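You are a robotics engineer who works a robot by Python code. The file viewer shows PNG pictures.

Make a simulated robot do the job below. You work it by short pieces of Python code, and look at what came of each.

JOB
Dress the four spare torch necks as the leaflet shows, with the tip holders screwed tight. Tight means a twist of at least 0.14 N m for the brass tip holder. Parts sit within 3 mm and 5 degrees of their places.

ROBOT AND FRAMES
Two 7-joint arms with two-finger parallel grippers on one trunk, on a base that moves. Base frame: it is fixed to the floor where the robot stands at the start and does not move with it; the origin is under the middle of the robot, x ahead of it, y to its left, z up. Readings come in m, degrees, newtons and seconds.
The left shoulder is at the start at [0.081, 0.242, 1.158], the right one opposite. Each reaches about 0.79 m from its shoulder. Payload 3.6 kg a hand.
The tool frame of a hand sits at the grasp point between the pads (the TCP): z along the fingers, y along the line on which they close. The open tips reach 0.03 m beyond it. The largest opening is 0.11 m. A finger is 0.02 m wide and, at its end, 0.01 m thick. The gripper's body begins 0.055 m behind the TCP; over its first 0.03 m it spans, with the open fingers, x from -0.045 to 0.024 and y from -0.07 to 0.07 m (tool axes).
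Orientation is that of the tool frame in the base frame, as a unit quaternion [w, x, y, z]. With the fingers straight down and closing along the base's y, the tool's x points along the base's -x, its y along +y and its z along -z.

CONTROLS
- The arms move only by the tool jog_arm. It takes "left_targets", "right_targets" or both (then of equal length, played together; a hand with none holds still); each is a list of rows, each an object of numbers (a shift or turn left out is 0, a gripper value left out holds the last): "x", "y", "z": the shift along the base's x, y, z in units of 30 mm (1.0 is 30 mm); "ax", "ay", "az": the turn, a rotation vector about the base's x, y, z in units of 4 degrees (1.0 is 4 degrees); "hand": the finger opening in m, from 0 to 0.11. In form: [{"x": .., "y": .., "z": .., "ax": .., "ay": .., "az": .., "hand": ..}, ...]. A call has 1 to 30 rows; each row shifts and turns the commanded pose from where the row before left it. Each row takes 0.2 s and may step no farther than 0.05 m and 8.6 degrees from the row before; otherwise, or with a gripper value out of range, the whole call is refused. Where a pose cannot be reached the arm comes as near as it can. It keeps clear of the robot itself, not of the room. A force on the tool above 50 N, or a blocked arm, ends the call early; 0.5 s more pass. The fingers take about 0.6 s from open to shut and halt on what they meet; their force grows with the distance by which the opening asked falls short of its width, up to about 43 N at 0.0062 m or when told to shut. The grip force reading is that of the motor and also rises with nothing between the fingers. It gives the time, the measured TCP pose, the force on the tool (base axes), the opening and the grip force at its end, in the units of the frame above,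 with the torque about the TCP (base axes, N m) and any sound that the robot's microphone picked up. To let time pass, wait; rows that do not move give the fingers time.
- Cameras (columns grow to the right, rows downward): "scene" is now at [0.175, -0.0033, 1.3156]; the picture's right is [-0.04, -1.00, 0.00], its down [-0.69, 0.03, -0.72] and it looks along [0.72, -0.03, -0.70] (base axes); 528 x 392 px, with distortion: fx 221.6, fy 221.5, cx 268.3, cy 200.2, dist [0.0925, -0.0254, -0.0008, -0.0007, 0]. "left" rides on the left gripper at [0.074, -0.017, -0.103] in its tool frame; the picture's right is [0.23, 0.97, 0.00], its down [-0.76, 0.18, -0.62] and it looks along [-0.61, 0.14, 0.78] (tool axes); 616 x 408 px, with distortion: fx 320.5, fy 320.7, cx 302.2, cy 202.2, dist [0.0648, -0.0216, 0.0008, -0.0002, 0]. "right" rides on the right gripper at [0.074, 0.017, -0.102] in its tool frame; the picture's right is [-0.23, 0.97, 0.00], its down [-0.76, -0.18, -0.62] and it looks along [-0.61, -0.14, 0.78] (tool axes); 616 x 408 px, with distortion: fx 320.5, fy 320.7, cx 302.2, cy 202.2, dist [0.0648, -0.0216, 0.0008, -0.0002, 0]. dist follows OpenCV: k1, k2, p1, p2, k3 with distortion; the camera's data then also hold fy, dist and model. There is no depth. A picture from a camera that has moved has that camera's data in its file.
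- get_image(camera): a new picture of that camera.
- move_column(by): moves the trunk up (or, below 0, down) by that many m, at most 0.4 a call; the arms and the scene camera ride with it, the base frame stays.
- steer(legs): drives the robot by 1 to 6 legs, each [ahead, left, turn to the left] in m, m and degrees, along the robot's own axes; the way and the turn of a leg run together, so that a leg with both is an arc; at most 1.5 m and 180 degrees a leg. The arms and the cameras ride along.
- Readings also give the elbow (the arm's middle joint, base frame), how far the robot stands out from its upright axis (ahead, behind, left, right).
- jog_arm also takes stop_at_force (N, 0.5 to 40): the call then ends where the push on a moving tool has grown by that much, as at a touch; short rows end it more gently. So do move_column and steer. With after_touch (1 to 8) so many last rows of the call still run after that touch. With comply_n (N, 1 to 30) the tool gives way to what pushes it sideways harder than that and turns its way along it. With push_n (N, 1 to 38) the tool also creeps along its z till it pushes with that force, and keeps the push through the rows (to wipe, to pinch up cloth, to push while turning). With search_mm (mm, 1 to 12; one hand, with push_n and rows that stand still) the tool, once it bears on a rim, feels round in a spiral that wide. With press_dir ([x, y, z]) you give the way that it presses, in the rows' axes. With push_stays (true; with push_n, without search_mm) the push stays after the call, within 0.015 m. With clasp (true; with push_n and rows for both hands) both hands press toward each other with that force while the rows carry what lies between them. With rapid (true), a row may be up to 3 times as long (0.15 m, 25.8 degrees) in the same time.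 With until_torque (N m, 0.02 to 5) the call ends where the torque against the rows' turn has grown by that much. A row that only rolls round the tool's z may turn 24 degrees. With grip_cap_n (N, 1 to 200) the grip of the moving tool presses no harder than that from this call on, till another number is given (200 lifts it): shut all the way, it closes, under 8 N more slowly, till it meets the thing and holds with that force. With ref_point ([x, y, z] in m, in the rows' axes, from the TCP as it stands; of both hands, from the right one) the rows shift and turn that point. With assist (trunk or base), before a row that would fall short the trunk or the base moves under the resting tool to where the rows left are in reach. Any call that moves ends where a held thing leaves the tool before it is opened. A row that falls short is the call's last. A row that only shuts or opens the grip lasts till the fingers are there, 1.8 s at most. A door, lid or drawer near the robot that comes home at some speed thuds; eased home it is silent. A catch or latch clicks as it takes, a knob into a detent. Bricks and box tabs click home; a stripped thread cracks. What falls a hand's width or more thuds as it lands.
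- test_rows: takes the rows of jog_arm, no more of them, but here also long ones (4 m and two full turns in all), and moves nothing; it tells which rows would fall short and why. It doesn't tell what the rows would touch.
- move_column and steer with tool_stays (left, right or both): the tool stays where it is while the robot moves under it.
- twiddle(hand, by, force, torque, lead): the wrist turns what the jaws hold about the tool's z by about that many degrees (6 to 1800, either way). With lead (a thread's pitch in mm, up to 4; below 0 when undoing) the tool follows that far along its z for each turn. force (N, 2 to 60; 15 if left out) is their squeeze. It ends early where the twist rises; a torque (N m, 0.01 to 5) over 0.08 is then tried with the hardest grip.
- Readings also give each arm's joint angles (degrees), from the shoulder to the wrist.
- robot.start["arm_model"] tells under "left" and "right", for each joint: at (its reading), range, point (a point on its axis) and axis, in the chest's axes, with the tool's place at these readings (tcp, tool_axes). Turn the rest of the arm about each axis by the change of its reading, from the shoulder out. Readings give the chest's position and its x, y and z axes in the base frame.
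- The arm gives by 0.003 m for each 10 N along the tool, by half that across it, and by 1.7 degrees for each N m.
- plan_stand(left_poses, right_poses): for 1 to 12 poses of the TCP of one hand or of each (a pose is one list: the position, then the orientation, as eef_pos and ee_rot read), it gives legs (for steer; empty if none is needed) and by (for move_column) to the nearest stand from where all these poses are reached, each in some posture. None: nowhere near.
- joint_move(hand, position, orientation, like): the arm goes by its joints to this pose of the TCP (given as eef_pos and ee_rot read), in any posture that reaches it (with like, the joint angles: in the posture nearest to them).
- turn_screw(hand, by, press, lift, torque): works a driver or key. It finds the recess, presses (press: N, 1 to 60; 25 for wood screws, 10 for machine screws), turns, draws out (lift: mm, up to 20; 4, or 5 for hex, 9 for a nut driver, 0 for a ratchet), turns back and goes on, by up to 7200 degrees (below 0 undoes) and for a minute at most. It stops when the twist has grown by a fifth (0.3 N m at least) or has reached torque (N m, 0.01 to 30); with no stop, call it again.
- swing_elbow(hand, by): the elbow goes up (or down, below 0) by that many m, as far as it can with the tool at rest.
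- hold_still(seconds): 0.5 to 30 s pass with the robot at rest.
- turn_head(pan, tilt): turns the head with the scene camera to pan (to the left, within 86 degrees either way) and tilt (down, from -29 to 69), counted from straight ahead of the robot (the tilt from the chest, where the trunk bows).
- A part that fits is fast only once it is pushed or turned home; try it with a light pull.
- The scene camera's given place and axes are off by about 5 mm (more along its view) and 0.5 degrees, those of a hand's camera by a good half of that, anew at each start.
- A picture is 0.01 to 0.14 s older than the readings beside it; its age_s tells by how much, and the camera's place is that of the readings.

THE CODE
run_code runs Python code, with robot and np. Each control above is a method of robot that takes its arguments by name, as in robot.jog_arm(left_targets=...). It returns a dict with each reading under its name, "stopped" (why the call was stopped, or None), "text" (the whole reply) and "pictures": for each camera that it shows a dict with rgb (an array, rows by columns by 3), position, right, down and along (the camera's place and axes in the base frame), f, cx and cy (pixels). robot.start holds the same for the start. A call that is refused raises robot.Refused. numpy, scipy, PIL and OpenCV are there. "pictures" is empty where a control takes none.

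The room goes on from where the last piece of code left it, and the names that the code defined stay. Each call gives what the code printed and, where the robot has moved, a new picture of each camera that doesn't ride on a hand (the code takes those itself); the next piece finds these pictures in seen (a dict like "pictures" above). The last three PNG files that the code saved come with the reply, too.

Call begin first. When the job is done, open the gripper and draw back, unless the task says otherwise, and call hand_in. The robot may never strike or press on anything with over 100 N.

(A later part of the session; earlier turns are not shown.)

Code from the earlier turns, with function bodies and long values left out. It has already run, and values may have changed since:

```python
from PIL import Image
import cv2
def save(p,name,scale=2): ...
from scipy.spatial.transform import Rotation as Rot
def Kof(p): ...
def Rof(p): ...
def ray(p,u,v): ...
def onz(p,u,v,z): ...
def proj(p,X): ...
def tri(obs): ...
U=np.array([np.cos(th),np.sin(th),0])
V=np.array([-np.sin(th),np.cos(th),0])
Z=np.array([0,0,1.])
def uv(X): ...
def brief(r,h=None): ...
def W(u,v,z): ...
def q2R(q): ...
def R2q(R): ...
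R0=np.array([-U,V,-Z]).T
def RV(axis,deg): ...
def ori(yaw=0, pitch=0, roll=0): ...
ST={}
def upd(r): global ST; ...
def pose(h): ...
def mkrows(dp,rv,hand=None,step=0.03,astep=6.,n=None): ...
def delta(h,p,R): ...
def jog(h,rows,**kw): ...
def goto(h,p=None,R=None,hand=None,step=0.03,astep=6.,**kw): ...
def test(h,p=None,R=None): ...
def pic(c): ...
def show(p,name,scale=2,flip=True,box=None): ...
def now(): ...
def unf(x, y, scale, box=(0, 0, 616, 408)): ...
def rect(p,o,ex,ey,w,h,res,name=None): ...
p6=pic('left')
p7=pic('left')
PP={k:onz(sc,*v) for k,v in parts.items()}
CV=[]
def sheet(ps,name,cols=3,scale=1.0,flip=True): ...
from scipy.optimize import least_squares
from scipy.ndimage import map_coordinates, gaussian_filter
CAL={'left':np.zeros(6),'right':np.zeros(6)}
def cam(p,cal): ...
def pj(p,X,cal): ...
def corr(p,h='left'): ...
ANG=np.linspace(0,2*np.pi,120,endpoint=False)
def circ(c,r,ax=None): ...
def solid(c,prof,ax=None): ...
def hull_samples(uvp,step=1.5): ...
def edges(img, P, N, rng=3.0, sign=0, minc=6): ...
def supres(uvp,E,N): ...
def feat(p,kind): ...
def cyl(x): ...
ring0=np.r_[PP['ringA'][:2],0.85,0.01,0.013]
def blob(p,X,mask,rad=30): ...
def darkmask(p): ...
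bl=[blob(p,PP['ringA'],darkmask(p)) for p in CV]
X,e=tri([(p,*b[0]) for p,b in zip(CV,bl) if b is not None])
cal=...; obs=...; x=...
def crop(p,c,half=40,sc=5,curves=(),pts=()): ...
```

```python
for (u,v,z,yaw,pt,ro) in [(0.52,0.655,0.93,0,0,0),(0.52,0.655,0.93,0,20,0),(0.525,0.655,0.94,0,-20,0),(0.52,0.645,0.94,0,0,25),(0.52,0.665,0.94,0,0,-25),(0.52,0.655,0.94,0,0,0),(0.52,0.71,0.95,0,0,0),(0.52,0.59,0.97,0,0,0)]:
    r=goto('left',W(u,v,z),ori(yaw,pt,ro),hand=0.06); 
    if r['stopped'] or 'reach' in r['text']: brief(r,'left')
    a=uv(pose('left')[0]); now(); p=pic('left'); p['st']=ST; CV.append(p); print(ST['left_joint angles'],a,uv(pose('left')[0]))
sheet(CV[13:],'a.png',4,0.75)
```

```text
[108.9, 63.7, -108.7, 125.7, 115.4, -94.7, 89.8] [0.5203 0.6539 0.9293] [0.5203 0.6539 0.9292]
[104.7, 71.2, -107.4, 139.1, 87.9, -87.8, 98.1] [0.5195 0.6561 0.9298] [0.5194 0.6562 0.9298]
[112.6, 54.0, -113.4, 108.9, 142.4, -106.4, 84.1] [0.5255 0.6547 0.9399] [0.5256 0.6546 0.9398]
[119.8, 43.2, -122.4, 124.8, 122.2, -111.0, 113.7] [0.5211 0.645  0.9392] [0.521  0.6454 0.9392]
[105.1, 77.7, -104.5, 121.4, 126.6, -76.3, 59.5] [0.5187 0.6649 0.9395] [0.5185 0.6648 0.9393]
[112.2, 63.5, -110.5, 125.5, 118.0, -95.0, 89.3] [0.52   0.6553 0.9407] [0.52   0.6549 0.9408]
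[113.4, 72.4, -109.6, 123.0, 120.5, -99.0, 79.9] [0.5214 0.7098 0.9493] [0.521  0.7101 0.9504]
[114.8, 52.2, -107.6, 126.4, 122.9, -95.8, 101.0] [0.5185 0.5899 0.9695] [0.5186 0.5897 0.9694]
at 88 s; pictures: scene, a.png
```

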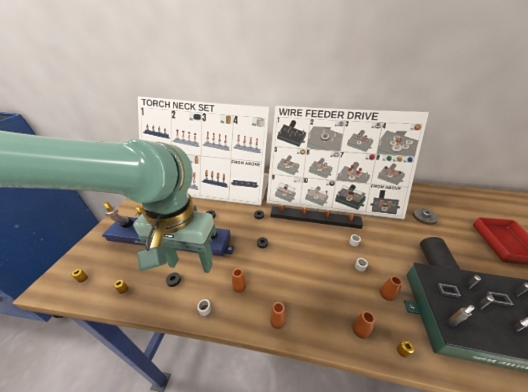

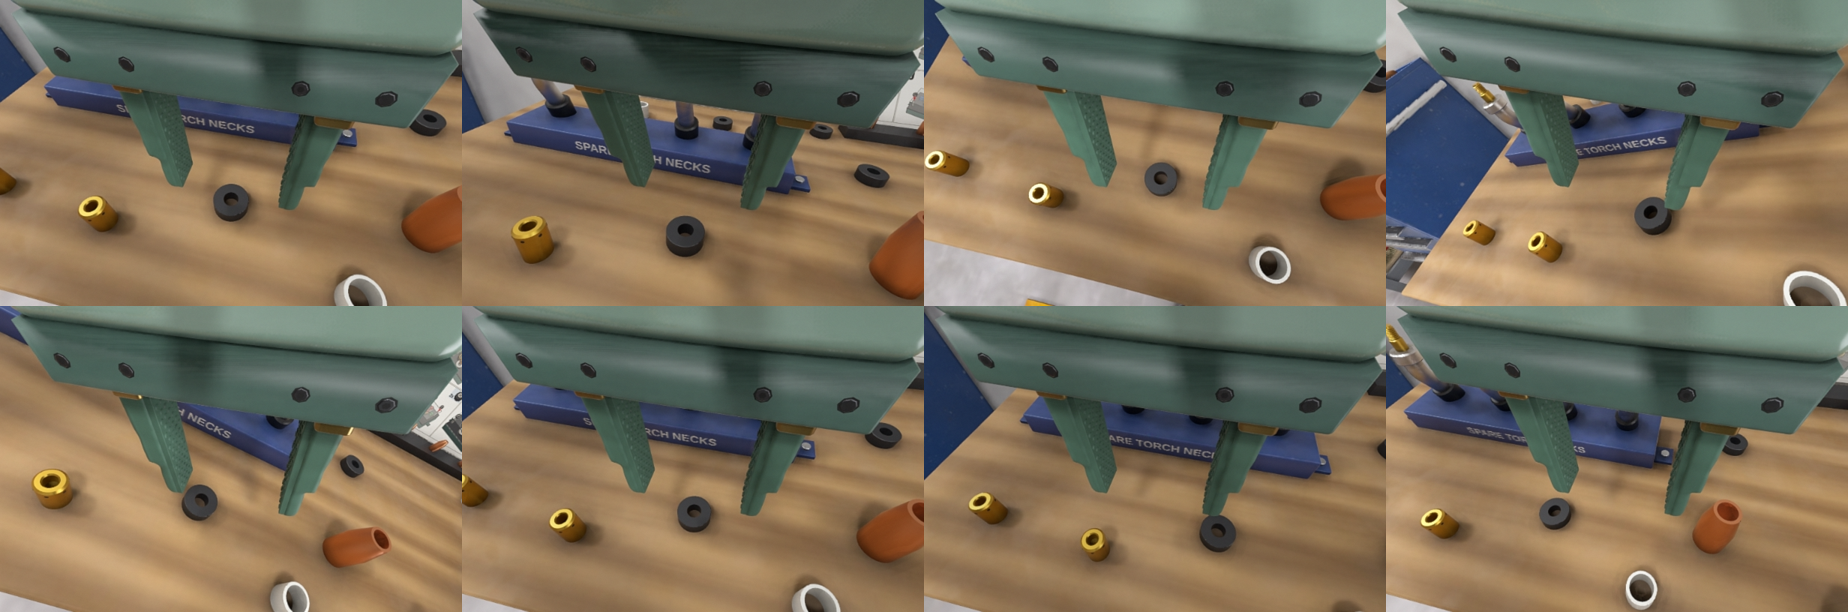

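```python
def fingermask(p):
    a=p['rgb'].astype(int); m=((a[...,1]>a[...,0]+8)&(a[...,1]>=a[...,2]-2)).astype(np.uint8)
    m=cv2.morphologyEx(m,cv2.MORPH_OPEN,np.ones((2,2),np.uint8))
    return cv2.dilate(m,np.ones((5,5),np.uint8))>0
def whitemask(p):
    a=p['rgb'].astype(int); return (a.min(2)>90)&(a.max(2)-a.min(2)<30)
def getE(p,pts,cal,kind,rng):
    o,R=cam(p,cal); Xc=(pts.mean(0)-o)@R
    if Xc[2]<0.05 or np.hypot(Xc[0],Xc[1])/Xc[2]>1.2: return None
    P,N=hull_samples(pj(p,pts,cal)); im,sg=feat(p,kind); E,ok,b=edges(im,P,N,rng,sg)
    if 'fm' not in p: p['fm']=fingermask(p)
    ix=np.clip(np.round(E).astype(int),0,[615,407]); ok&=~p['fm'][ix[:,1],ix[:,0]]
    return E[ok],N[ok],ok.mean()
# seeds
seeds={}
for k,mf,idx in [('ringB',darkmask,[4,5,10,13,18]),('whA',whitemask,[4,5,7,9,15,20])]:
    bb=[(CV[i],blob(CV[i],PP[k],mf(CV[i]),30)) for i in idx]
    X,e=tri([(p,*b[0]) for p,b in bb if b is not None]); print(k,uv(X),np.array(e)*1000); seeds[k]=X
objs=[np.r_[0.7464,0.4039,0.85,0.009,0.0128],np.r_[seeds['ringB'][:2],0.85,0.009,0.0128],np.r_[seeds['whA'][:2],0.85,0.018,0.0105]]
kinds=['dark','dark','white']
cal=np.array([-0.002,0,0,np.radians(-0.5),0.002,0]); nu=np.zeros((len(CV),6))
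from scipy.sparse import lil_matrix
for it,rng in enumerate([5,4,3,2,2]):
    obs=[]
    for i,p in enumerate(CV):
        for j,o in enumerate(objs):
            g=getE(p,cyl(o),cal+nu[i],kinds[j],rng)
            if g is not None and g[2]>0.7: obs.append((i,j,g[0][::2],g[1][::2]))
    def unpack(y):
        z=y[0]; return [np.r_[y[1:3],z,y[7:9]],np.r_[y[3:5],z,y[7:9]],np.r_[y[5:7],z,y[9:11]]],y[11:17],y[17:].reshape(-1,6)
    def res(y):
        ob,c,n=unpack(y); pts=[cyl(o) for o in ob]
        r=np.concatenate([supres(pj(CV[i],pts[j],c+n[i]),E,N) for i,j,E,N in obs]); r=np.sign(r)*np.sqrt(2*(np.sqrt(1+(r/0.3)**2)-1))*0.3/0.6
        return np.concatenate([r,c[:3]/0.003,c[3:]/0.006,(n[:,:3]/0.0003).ravel(),(n[:,3:]/0.0015).ravel()])
    y0=np.r_[objs[0][2],objs[0][:2],objs[1][:2],objs[2][:2],objs[0][3:],objs[2][3:],cal,nu.ravel()]
    s=least_squares(res,y0,x_scale=0.001,max_nfev=8); objs,cal,nu=unpack(s.x)
    print(len(obs),objs,cal[:3]*1000,np.degrees(cal[3:]),np.std(s.fun))
print(nu[:,:3].std(0)*1000,np.degrees(nu[:,3:].std(0)))
C=np.linalg.inv(s.jac.T@s.jac); print(np.sqrt(np.diag(C))[:17]*1000)
```

```text
ringB [0.6679 0.4876 0.8559] [1.6742 2.6201 2.2984 2.3867]
whA [0.487  0.5655 0.8601] [1.646  1.4847 2.0725 2.1642 0.9608]
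32 [array([0.7461, 0.4039, 0.8397, 0.0103, 0.0143]), array([0.8062, 0.1857, 0.8397, 0.0103, 0.0143]), array([0.6641, 0.3337, 0.8397, 0.0191, 0.0118])] [-2.4097 -4.0719 -2.3382] [ 0.0664  0.3443 -0.0503] 1.325691031187723
36 [array([0.7461, 0.4038, 0.8384, 0.0111, 0.015 ]), array([0.8072, 0.1829, 0.8384, 0.0111, 0.015 ]), array([0.6633, 0.3331, 0.8384, 0.0194, 0.0121])] [-2.5834 -5.5592 -4.3003] [-0.1963  0.3863 -0.0173] 0.38805896666302164
36 [array([0.7461, 0.4038, 0.8385, 0.011 , 0.015 ]), array([0.8071, 0.1829, 0.8385, 0.011 , 0.015 ]), array([0.6633, 0.3332, 0.8385, 0.0193, 0.0122])] [-2.5279 -5.5355 -4.2876] [-0.1942  0.3709 -0.0064] 0.3592732517549254
36 [array([0.7461, 0.4038, 0.8385, 0.011 , 0.015 ]), array([0.807 , 0.1829, 0.8385, 0.011 , 0.015 ]), array([0.6633, 0.3332, 0.8385, 0.0193, 0.0122])] [-2.536  -5.5149 -4.2938] [-0.1924  0.3696  0.0015] 0.33885625278957776
36 [array([0.7461, 0.4038, 0.8385, 0.011 , 0.015 ]), array([0.807 , 0.1829, 0.8385, 0.011 , 0.015 ]), array([0.6633, 0.3332, 0.8385, 0.0193, 0.0122])] [-2.5212 -5.5152 -4.2901] [-0.1917  0.3661  0.0011] 0.3388938182221011
[0.1871 0.2189 0.1901] [0.0668 0.0534 0.0439]
[0.6059 0.1279 0.1242 0.632  0.7644 0.3145 0.3137 0.1053 0.0557 0.1965 0.0533 0.3029 0.4447 0.6816 1.229  1.8378 2.2244]
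at 88 s; pictures: none, as the robot has not moved
```

```python
CAL['left']=cal.copy()
def toolpose(p,h='left'):
    # tool pose from the picture's (uncorrected) camera pose
    Rc=Rof(p); R=Rc@RTC[h].T; return np.array(p['position'])-R@PTC[h],R
RTC={};PTC={}
a=[];b=[]
for p in CV:
    t=np.array(p['st']['left_eef_pos']); R=q2R(p['st']['left_ee_rot']); a.append(R.T@(p['position']-t)); b.append(Rot.from_matrix(R.T@Rof(p)).as_quat())
PTC['left']=np.mean(a,0); RTC['left']=Rot.from_quat(np.array(b)).mean().as_matrix(); print(PTC['left'],np.std(a,0)*1000,RTC['left'])
def fingerlines(p,w,c,h='left'):
    t,R=toolpose(p,h); out=[]
    for s_ in (-1,1):
        for x_ in (-0.01,0.01): out.append(np.array([[x_,s_*w/2,z_] for z_ in np.linspace(-0.03,0.03,80)]))
        out.append(np.array([[x_,s_*w/2,0.03] for x_ in np.linspace(-0.01,0.01,40)]))
    return [pj(p,t+o@R.T,c) for o in out]
p=CV[13]
sheet([crop(p,(305,185),110,4,fingerlines(p,0.06,c)) for c in (np.zeros(6),cal)],'a.png',2)
```

```text
[ 0.0737 -0.0171 -0.1022] [1.0275 0.8535 0.7606] [[ 0.2273 -0.7613 -0.6072]
 [ 0.9738  0.1779  0.1415]
 [ 0.0003 -0.6235  0.7819]]
at 88 s; pictures: a.png
```

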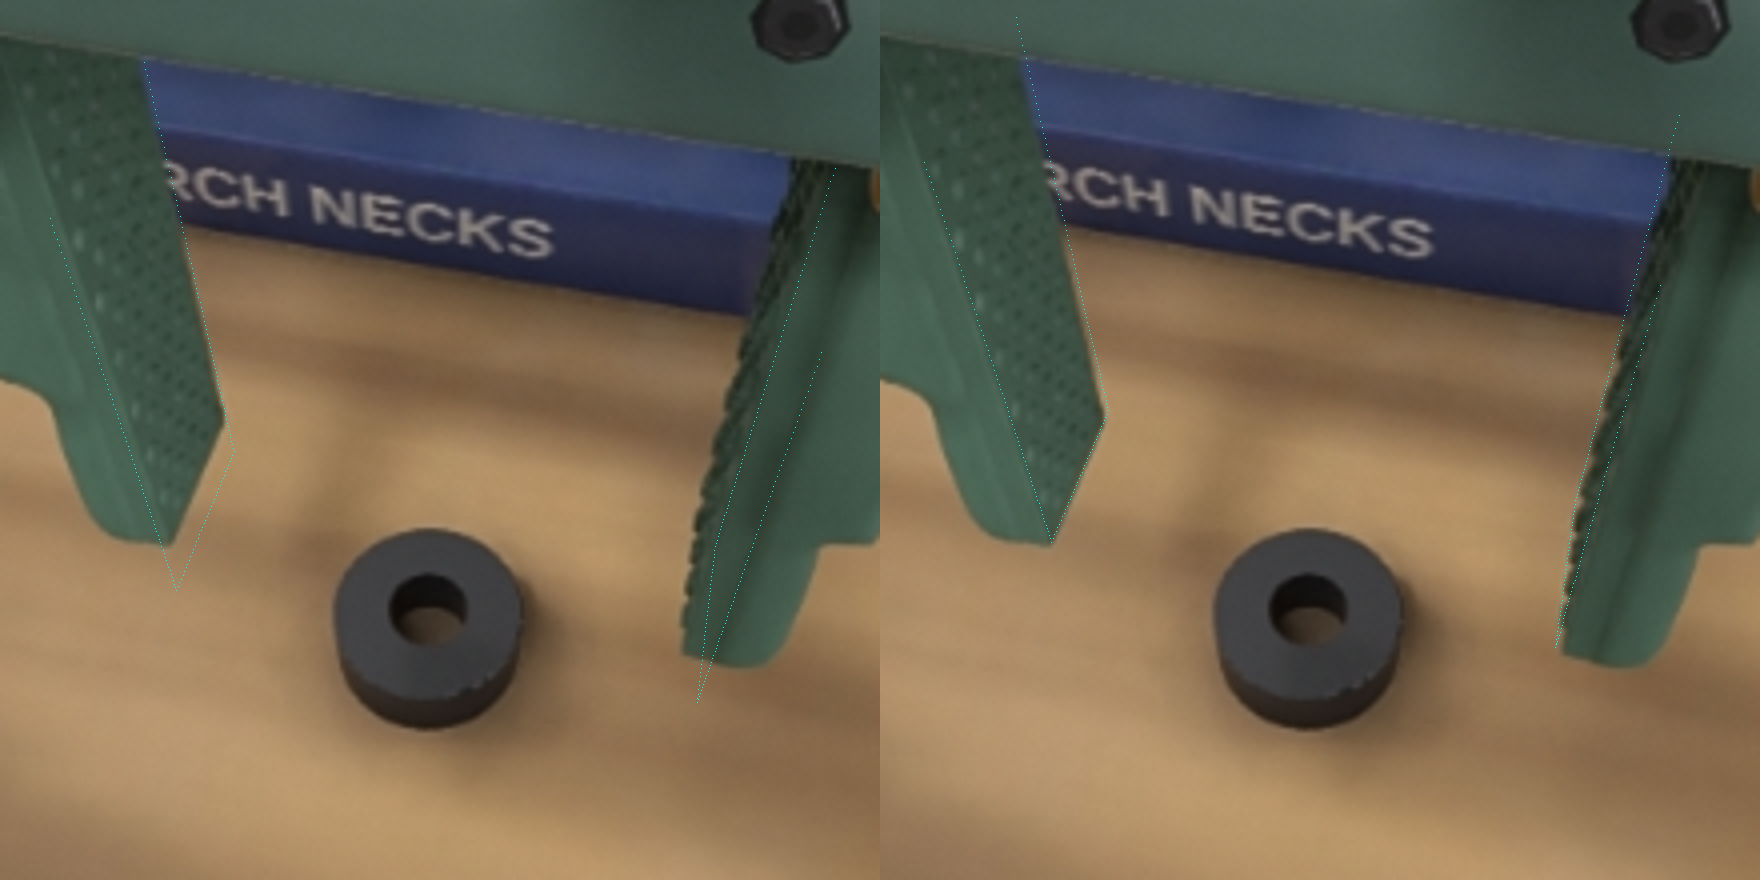

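```python
def tp(h='left'):
    p=pic(h); t,R=toolpose(p,h); return t,R,p
def rerr(R,Rt): 
    v=np.degrees(Rot.from_matrix(R@Rt.T).as_rotvec()); return uv(v)
def line(h='left',Rt=None):
    t,R,p=tp(h); a,Ra=pose(h); Rt=R0 if Rt is None else Rt
    print('cam',uv(t)*1000,rerr(R,Rt),' read',uv(a)*1000,rerr(Ra,Rt)); return p
np.set_printoptions(precision=2)
line()
for d in [(0,0,0),(0,0,0),(1,0,0),(1,0,0),(-2,0,0),(0,0.5,0),(0,0.5,0),(0,-1,0),(0,0,10),(0,0,-10),(0,0,0)]:
    jog('left',mkrows(W(*d)/1000,np.zeros(3))); print(d,end=' '); line()
np.set_printoptions(precision=4)
```

```text
cam [518.83 588.34 968.78] [-0.08 -0.15 -0.01]  read [518.61 589.68 969.4 ] [ 0.04 -0.22  0.11]
(0, 0, 0) cam [518.79 588.44 968.68] [-0.08 -0.15 -0.  ]  read [518.57 589.77 969.4 ] [ 0.04 -0.22  0.11]
(0, 0, 0) cam [518.79 588.44 968.68] [-0.08 -0.15  0.  ]  read [518.57 589.77 969.4 ] [ 0.04 -0.22  0.11]
(1, 0, 0) cam [519.21 588.4  969.26] [-0.08 -0.14 -0.  ]  read [519.02 589.74 970.  ] [ 0.04 -0.22  0.11]
(1, 0, 0) cam [521.55 588.34 969.27] [-0.05 -0.21 -0.05]  read [521.13 588.57 969.2 ] [ 0.07 -0.34  0.  ]
(-2, 0, 0) cam [518.17 588.35 970.34] [ 0.19 -0.21  0.04]  read [519.32 588.24 970.1 ] [-0.07 -0.25  0.23]
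(0, 0.5, 0) cam [519.24 589.05 970.22] [ 0.07 -0.23  0.08]  read [519.57 589.21 969.4 ] [-0.07 -0.25  0.23]
(0, 0.5, 0) cam [518.33 590.46 970.66] [ 0.03 -0.19  0.07]  read [519.18 590.14 969.6 ] [-0.07 -0.25  0.23]
(0, -1, 0) cam [519.17 589.2  969.05] [ 0.05 -0.18  0.05]  read [519.38 589.14 969.9 ] [-0.07 -0.25  0.23]
(0, 0, 10) cam [516.91 587.89 978.18] [ 0.02 -0.13  0.11]  read [517.76 588.35 979.5 ] [-0.07 -0.25  0.23]
(0, 0, -10) cam [519.52 588.27 968.67] [-0.05 -0.14  0.08]  read [518.9  588.72 968.8 ] [-0.07 -0.25  0.23]
(0, 0, 0) cam [519.29 588.12 968.8 ] [-0.07 -0.16  0.08]  read [518.63 588.6  969.  ] [-0.07 -0.25  0.23]
at 93 s; pictures: scene
```

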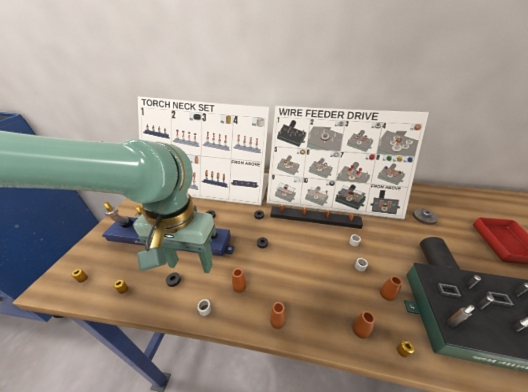

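```python
ZT=0.8385
RING=[(0.015,0),(0.015,0.011)]
def fitobj(ps,c0,prof,kind,rngs=(5,3,2),freez=False,h='left',sel=None,ret=False):
    if isinstance(ps,dict): ps=[ps]
    c=np.array(c0,float); cal=CAL[h]
    for rng in rngs:
        obs=[]
        for p in ps:
            g=getE(p,solid(c,prof),cal,kind,rng)
            if g is None or len(g[0])<6: continue
            E,N=g[0],g[1]
            if sel is not None: m=sel(p,E,N); E,N=E[m],N[m]
            obs.append((p,E,N))
        def res(y):
            cc=np.r_[y[:2],y[2] if freez else c[2]]; pts=solid(cc,prof)
            return np.concatenate([supres(pj(p,pts,cal),E,N) for p,E,N in obs])
        s=least_squares(res,c[:3 if freez else 2],loss='cauchy',f_scale=0.4,x_scale=0.001); c[:len(s.x)]=s.x
    if ret: return c,np.median(np.abs(s.fun)),obs
    return c,np.median(np.abs(s.fun))
RA=np.array([0.7461,0.4038,ZT])
r=goto('left',W(0.534,0.66,0.92),ori(0,0))
np.set_printoptions(precision=2)
cum=np.zeros(3); first=None
for d in [(0,0,0),(0.5,0,0),(0.5,0,0),(0.5,0,0),(0.5,0,0),(-0.5,0,0),(-0.5,0,0),(-1,0,0),(0,0.5,0),(0,0.5,0),(0,0.5,0),(0,-0.5,0),(0,-1,0),(0,0,10),(0,0,-10),(0,0,0),(0,0,-10),(0,0,10)]:
    jog('left',mkrows(W(*d)/1000,np.zeros(3))); cum+=d
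    t,R,p=tp(); c,e=fitobj(p,RA,RING,'dark',freez=True); tv=uv(t+RA-c)*1000
    if first is None: first=tv
    print(cum,'vis',tv-first,'cam',uv(t)*1000-first,'read',uv(pose('left')[0])*1000-first,round(e,2),rerr(R,R0))
np.set_printoptions(precision=4)
```

```text
[0. 0. 0.] vis [0. 0. 0.] cam [-0.41 -1.02  0.1 ] read [-0.42  0.37 -0.58] 0.07 [ 0.02 -0.05 -0.54]
[0.5 0.  0. ] vis [ 0.03 -0.11 -0.03] cam [-0.41 -1.01  0.1 ] read [-0.42  0.37 -0.58] 0.05 [ 0.02 -0.06 -0.53]
[1. 0. 0.] vis [ 0.07 -0.18 -0.06] cam [-0.36 -1.11  0.21] read [-0.38  0.28 -0.48] 0.07 [ 0.01 -0.06 -0.53]
[1.5 0.  0. ] vis [1.43 0.07 0.6 ] cam [ 1.6  -0.06  0.35] read [ 1.87 -0.19 -0.28] 0.06 [-0.05 -0.04 -0.52]
[2. 0. 0.] vis [1.78 0.95 1.03] cam [ 1.53  1.41 -0.68] read [2.71 0.92 0.82] 0.09 [-0.01 -0.08 -0.49]
[1.5 0.  0. ] vis [1.41 0.79 0.79] cam [ 1.11  1.21 -1.06] read [2.34 0.76 0.42] 0.07 [-0.01 -0.1  -0.5 ]
[1. 0. 0.] vis [0.36 1.75 1.19] cam [0.3  2.33 2.43] read [0.8  1.85 0.12] 0.06 [-0.09 -0.18 -0.47]
[0. 0. 0.] vis [-0.1   1.41  1.07] cam [-1.65  1.19  0.9 ] read [-0.62  1.37 -0.08] 0.07 [ 0.01 -0.06 -0.51]
[0.  0.5 0. ] vis [-0.2   1.49  0.92] cam [-1.68  1.2   0.78] read [-0.62  1.37 -0.18] 0.07 [ 0.01 -0.04 -0.49]
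[0. 1. 0.] vis [0.11 2.57 0.42] cam [-0.13  1.99  0.56] read [0.39 2.33 0.22] 0.07 [-0.08 -0.05 -0.6 ]
[0.  1.5 0. ] vis [0.11 2.65 0.35] cam [-0.15  1.99  0.55] read [0.3  2.29 0.12] 0.07 [-0.07 -0.04 -0.6 ]
[0. 1. 0.] vis [-0.69  2.35  0.96] cam [0.41 1.85 0.56] read [-0.36  2.56  0.32] 0.07 [-0.03 -0.12 -0.57]
[0. 0. 0.] vis [-1.05  1.24  1.56] cam [-0.77  0.94 -0.04] read [ 0.03 -0.2   1.82] 0.08 [-0.11 -0.05 -0.49]
[ 0.  0. 10.] vis [-0.81  0.96 11.36] cam [-0.69  1.04 10.45] read [ 0.18  1.27 11.02] 0.07 [-0.12 -0.12 -0.48]
[0. 0. 0.] vis [-1.16  1.37  1.14] cam [-2.67  1.54  1.5 ] read [ 0.07  0.25 -0.48] 0.08 [-0.03 -0.07 -0.53]
[0. 0. 0.] vis [-1.23  1.29  1.34] cam [-2.79  1.44  1.75] read [-0.03  0.21 -0.38] 0.07 [-0.04 -0.11 -0.53]
[  0.   0. -10.] vis [-0.    1.18 -7.53] cam [-0.09  0.71 -8.5 ] read [ 0.3   0.99 -8.68] 0.05 [-0.05  0.   -0.49]
[0. 0. 0.] vis [-1.73  1.28  1.54] cam [-2.69  2.03  1.22] read [-1.6   0.09  0.52] 0.08 [-0.07 -0.17 -0.37]
at 102 s; pictures: scene
```

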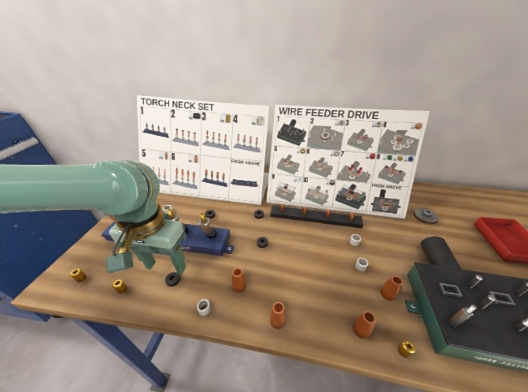

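```python
c7=corr(p7); c6=corr(p6)
X,e=tri([(c7,*unf(160,492,2.5)),(c6,*unf(315,932,2.5))]); print(uv(X),e)
for px in [(160,492),(751,603)]: print(uv(onz(c7,*unf(*px,2.5),X[2])))
r=goto('left',W(0.534,0.66,1.02),ori(0,0),hand=0.08)
NV=[]
for (u,v,z,yaw,pt) in [(0.64,0.62,1.01,0,0),(0.64,0.69,1.01,0,0),(0.64,0.76,1.01,0,0),(0.64,0.83,1.01,0,0)]:
    r=goto('left',W(u,v,z),ori(yaw,pt)); 
    if r['stopped'] or 'reach' in r['text']: brief(r,'left')
    p=pic('left'); NV.append(p)
sheet(NV,'a.png',2,1.3)
```

```text
[0.6359 0.8524 0.9617] [0.00031600462368886156, 0.00031600462368899644]
[0.6357 0.8527 0.9617]
[0.6372 0.6924 0.9617]
at 108 s; pictures: scene, a.png
```

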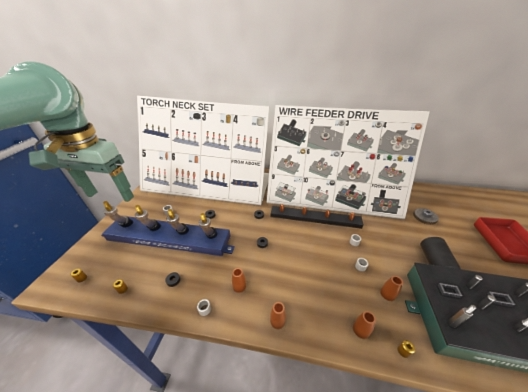

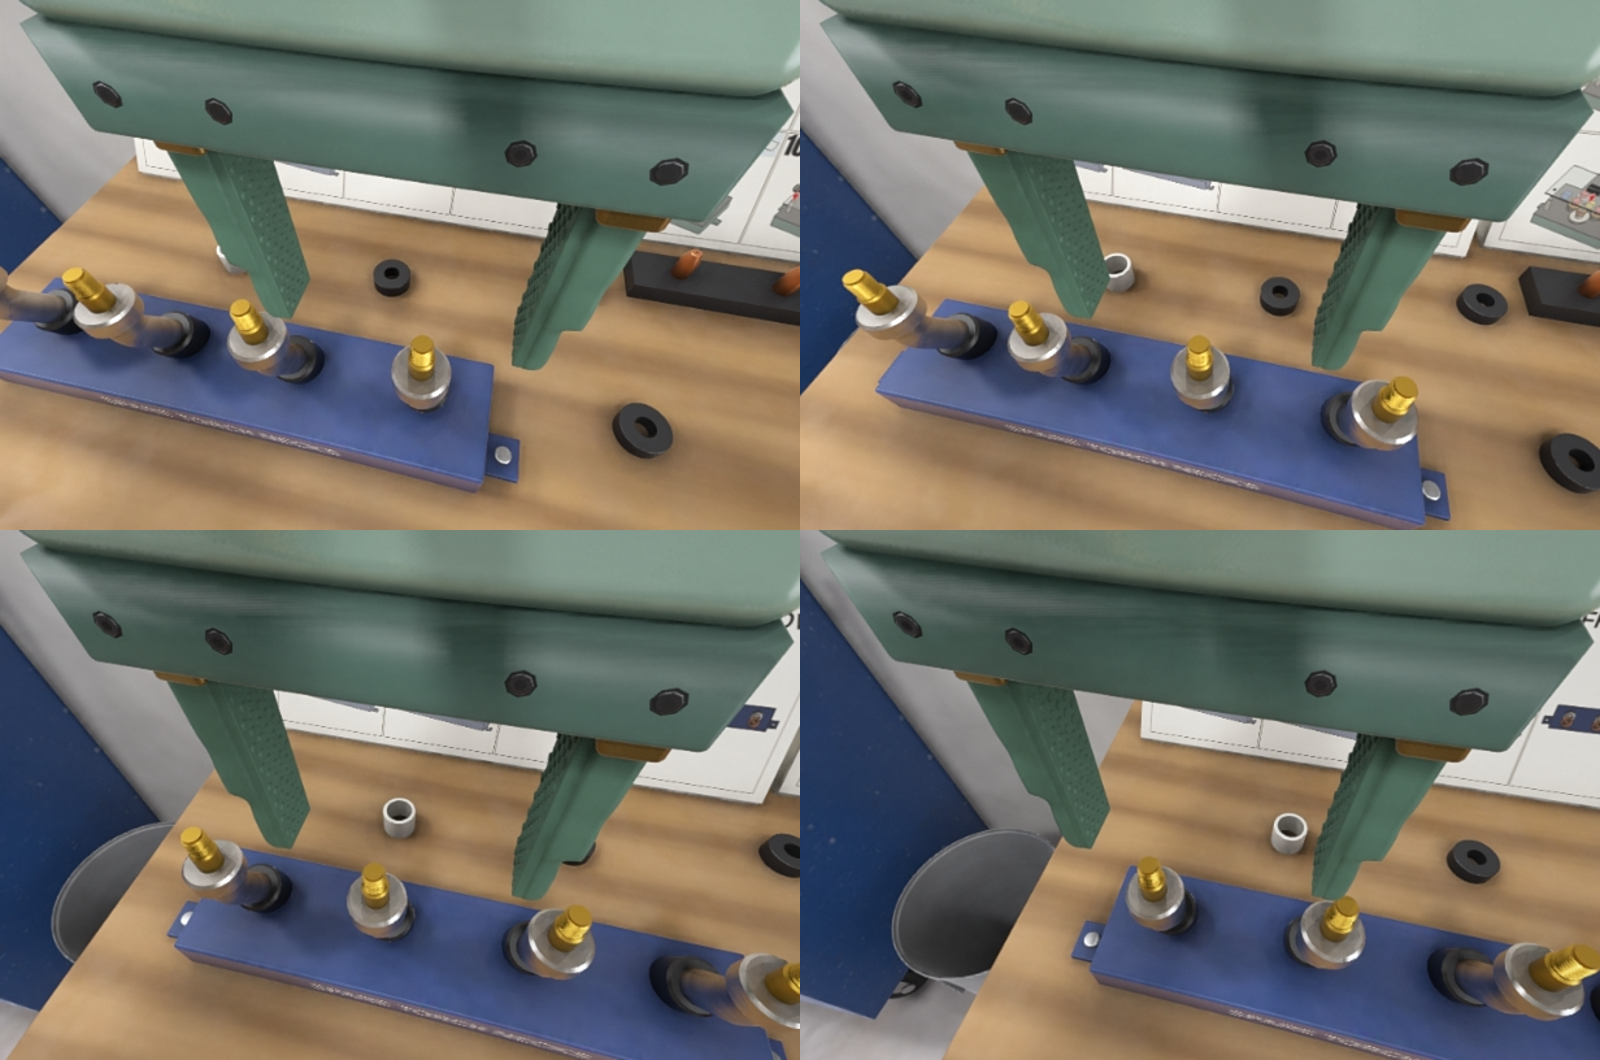

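```python
for (u,v,z,yaw,pt) in [(0.60,0.77,1.0,0,0),(0.59,0.69,1.0,0,30),(0.60,0.62,1.0,0,30),(0.635,0.62,1.01,70,0),(0.635,0.72,1.01,70,0),(0.635,0.72,1.01,0,0),(0.635,0.80,1.01,-90,0),(0.635,0.68,1.01,-90,0)]:
    r=goto('left',W(u,v,z),ori(yaw,pt)); 
    if r['stopped'] or 'reach' in r['text']: brief(r,'left')
    p=pic('left'); NV.append(p)
sheet(NV[4:],'a.png',3,1)
NK=[W(0.6357+0.0008*i,0.8526-0.08*i,0.9617) for i in range(4)]
sheet([crop(NV[i],pj(NV[i],NK[k]-0.015*Z,CAL['left'])[0],45,6) for i,k in [(1,2),(5,2),(6,3),(7,3),(8,2),(10,1)]],'b.png',3)
```

```text
at 124 s; pictures: scene, a.png, b.png
```

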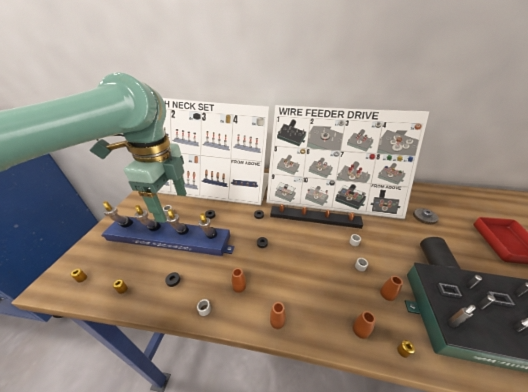

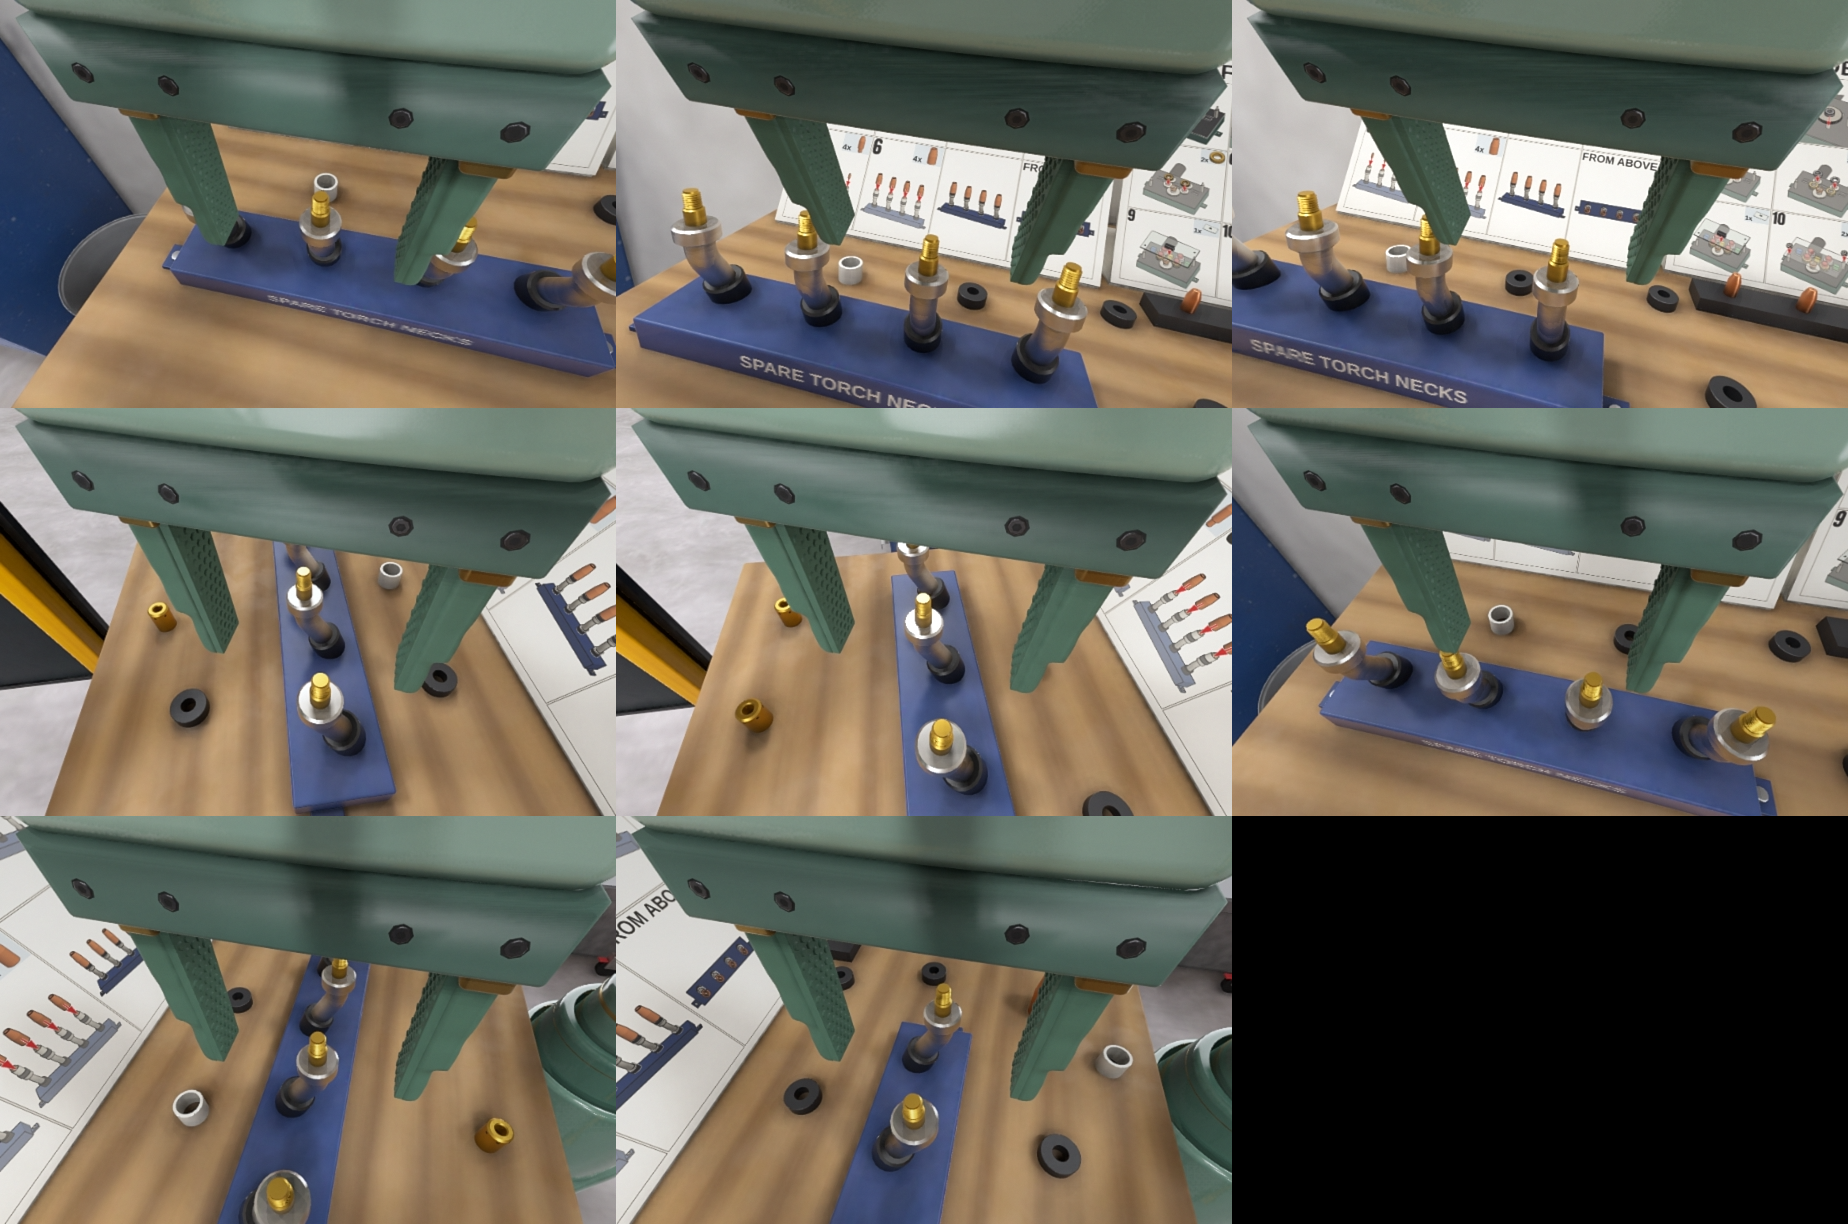

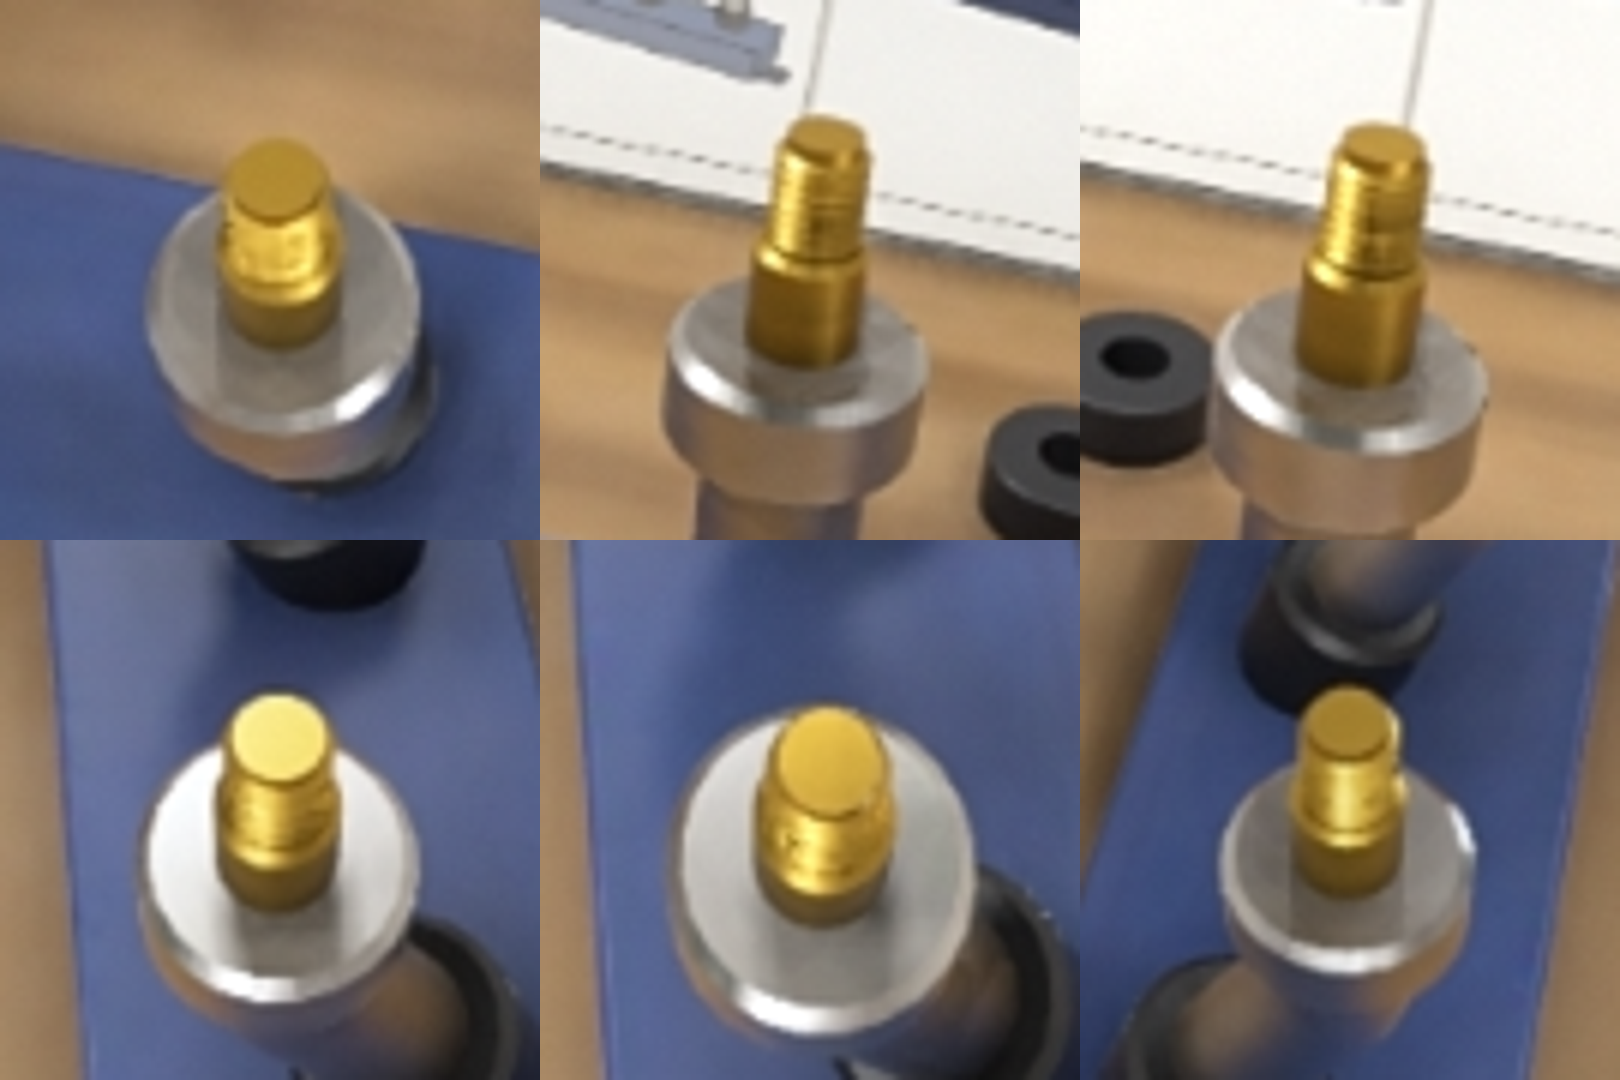

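```python
def feat(p,kind):
    key='f_'+kind
    if key in p: return p[key]
    a=p['rgb'].astype(float)
    if kind=='dark': o=(a[...,0],1)
    elif kind=='white': o=(a[...,2],-1)
    elif kind=='yellow': o=(a[...,1]-a[...,2],-1)
    elif kind=='copper': o=(a[...,0]-a[...,1],-1)
    else: o=(a,0)
    p[key]=o; return o
def inside(H,P,margin=1.0):
    Hh=cv2.convexHull(H.astype(np.float32)); return np.array([cv2.pointPolygonTest(Hh,(float(a),float(b)),True)>-margin for a,b in P],bool)
def multiE(p,pcs,cal,rng,extra=()):
    # pcs: list of (points3d, kind, [indices of the pieces that hide its outline])
    o,R=cam(p,cal); Xc=(pcs[0][0].mean(0)-o)@R
    if Xc[2]<0.05 or np.hypot(Xc[0],Xc[1])/Xc[2]>1.1: return []
    if 'fm' not in p: p['fm']=fingermask(p)
    uvs=[pj(p,q[0],cal) for q in pcs]; out=[]
    for i,(pts,kind,occ) in enumerate(pcs):
        if kind is None: continue
        P,N=hull_samples(uvs[i]); m=np.ones(len(P),bool)
        for j in occ: m&=~inside(uvs[j],P)
        for ex in extra: m&=~inside(ex,P,2)
        if m.sum()<3: continue
        P,N=P[m],N[m]; im,sg=feat(p,kind); E,ok,b=edges(im,P,N,rng,sg,minc=8)
        ix=np.clip(np.round(E).astype(int),0,[615,407]); ok&=~p['fm'][ix[:,1],ix[:,0]]
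        if ok.sum()>=3: out.append((i,E[ok],N[ok],ok.mean()))
    return out
def neckp(c,d,ax=None):
    rt,ch,h1,rb,h2,rf,chf,hf=d
    return [(solid(c,[(rt-ch,0),(rt,-ch),(rt,-h1)],ax),'yellow',[1]),
            (solid(c,[(rb-0.0006,-h1),(rb,-h1-0.0006),(rb,-h2)],ax),'yellow',[0]),
            (solid(c,[(rf-chf,-h2),(rf,-h2-chf),(rf,-h2-hf)],ax),'col',[0,1])]
ND=np.array([0.0048,0.001,0.012,0.0058,0.024,0.014,0.0012,0.011]); ND0=ND.copy()
NKf=np.array(NK); tilt=np.zeros(2); VS=NV+[p6,p7]+CV[2:6]; nu=np.zeros((len(VS),3)); cal=CAL['left']
def axof(t): a=Z+t[0]*U+t[1]*V; return a/np.linalg.norm(a)
rob=lambda r,s=0.3: np.sign(r)*np.sqrt(np.log1p((r/s)**2))*s
for rng in [4,3,2,1.5]:
    obs=[]
    for i,p in enumerate(VS):
        for k in range(4):
            g=multiE(p,neckp(NKf[k],ND,axof(tilt)),cal+np.r_[nu[i],0,0,0],rng)
            if len(g)==3 and min(a[3] for a in g)>0.55: obs.append((i,k,g))
    def unpack(y): return np.c_[y[:8].reshape(4,2),np.full(4,y[8])],y[9:17],y[17:19],y[19:].reshape(-1,3)
    def res(y):
        nk,d,t,n=unpack(y); pc=[neckp(c,d,axof(t)) for c in nk]
        r=np.concatenate([supres(pj(VS[i],pc[k][j][0],cal+np.r_[n[i],0,0,0]),E,N) for i,k,g in obs for j,E,N,_ in g])
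        return np.concatenate([rob(r,0.5)/0.6,n.ravel()/0.0005,(d-ND0)/0.002])
    s=least_squares(res,np.r_[NKf[:,:2].ravel(),NKf[0,2],ND,tilt,nu.ravel()],x_scale=0.001,max_nfev=8); NKf,ND,tilt,nu=unpack(s.x)
    print(len(obs),np.array([uv(c) for c in NKf]).ravel(),ND*1000,np.degrees(tilt),np.std(s.fun),nu.std(0)*1000)
sel=[o for o in obs if (o[0],o[1]) in [(1,2),(5,2),(6,3),(7,3),(8,2),(10,1)]]
sheet([crop(VS[i],pj(VS[i],NKf[k]-0.015*Z,cal)[0],45,6,[pj(VS[i],q[0],cal+np.r_[nu[i],0,0,0]) for q in neckp(NKf[k],ND,axof(tilt))],[a[1] for a in g]) for i,k,g in sel],'b.png',3)
```

```text
36 [0.6364 0.8527 0.9619 0.637  0.7723 0.9619 0.6376 0.692  0.9619 0.6383 0.612  0.9619] [ 4.7725  1.7429 11.9141  5.5424 23.6364 13.3958  1.6887 10.8415] [-0.1528  0.0435] 0.7480628730198073 [0.661  0.5332 0.3877]
37 [0.6364 0.8527 0.9618 0.6371 0.7724 0.9618 0.6377 0.6921 0.9618 0.6383 0.612  0.9618] [ 4.7737  1.5493 11.9167  5.5821 23.6109 13.4003  1.5912 10.8052] [-0.1477  0.1591] 0.6965485615416398 [0.6827 0.5438 0.3977]
36 [0.6365 0.8527 0.9618 0.6371 0.7723 0.9618 0.6377 0.692  0.9618 0.6383 0.612  0.9618] [ 4.7656  1.5444 11.9027  5.5936 23.6262 13.4342  1.6401 10.7693] [-0.2135  0.0905] 0.6121438522271226 [0.6726 0.5399 0.3924]
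37 [0.6365 0.8527 0.9618 0.6371 0.7723 0.9618 0.6377 0.6921 0.9618 0.6383 0.612  0.9618] [ 4.7671  1.5753 11.8607  5.5905 23.6349 13.4382  1.635  10.7443] [-0.1171  0.0992] 0.5752078032795104 [0.6804 0.5386 0.3891]
at 124 s; pictures: b.png
```

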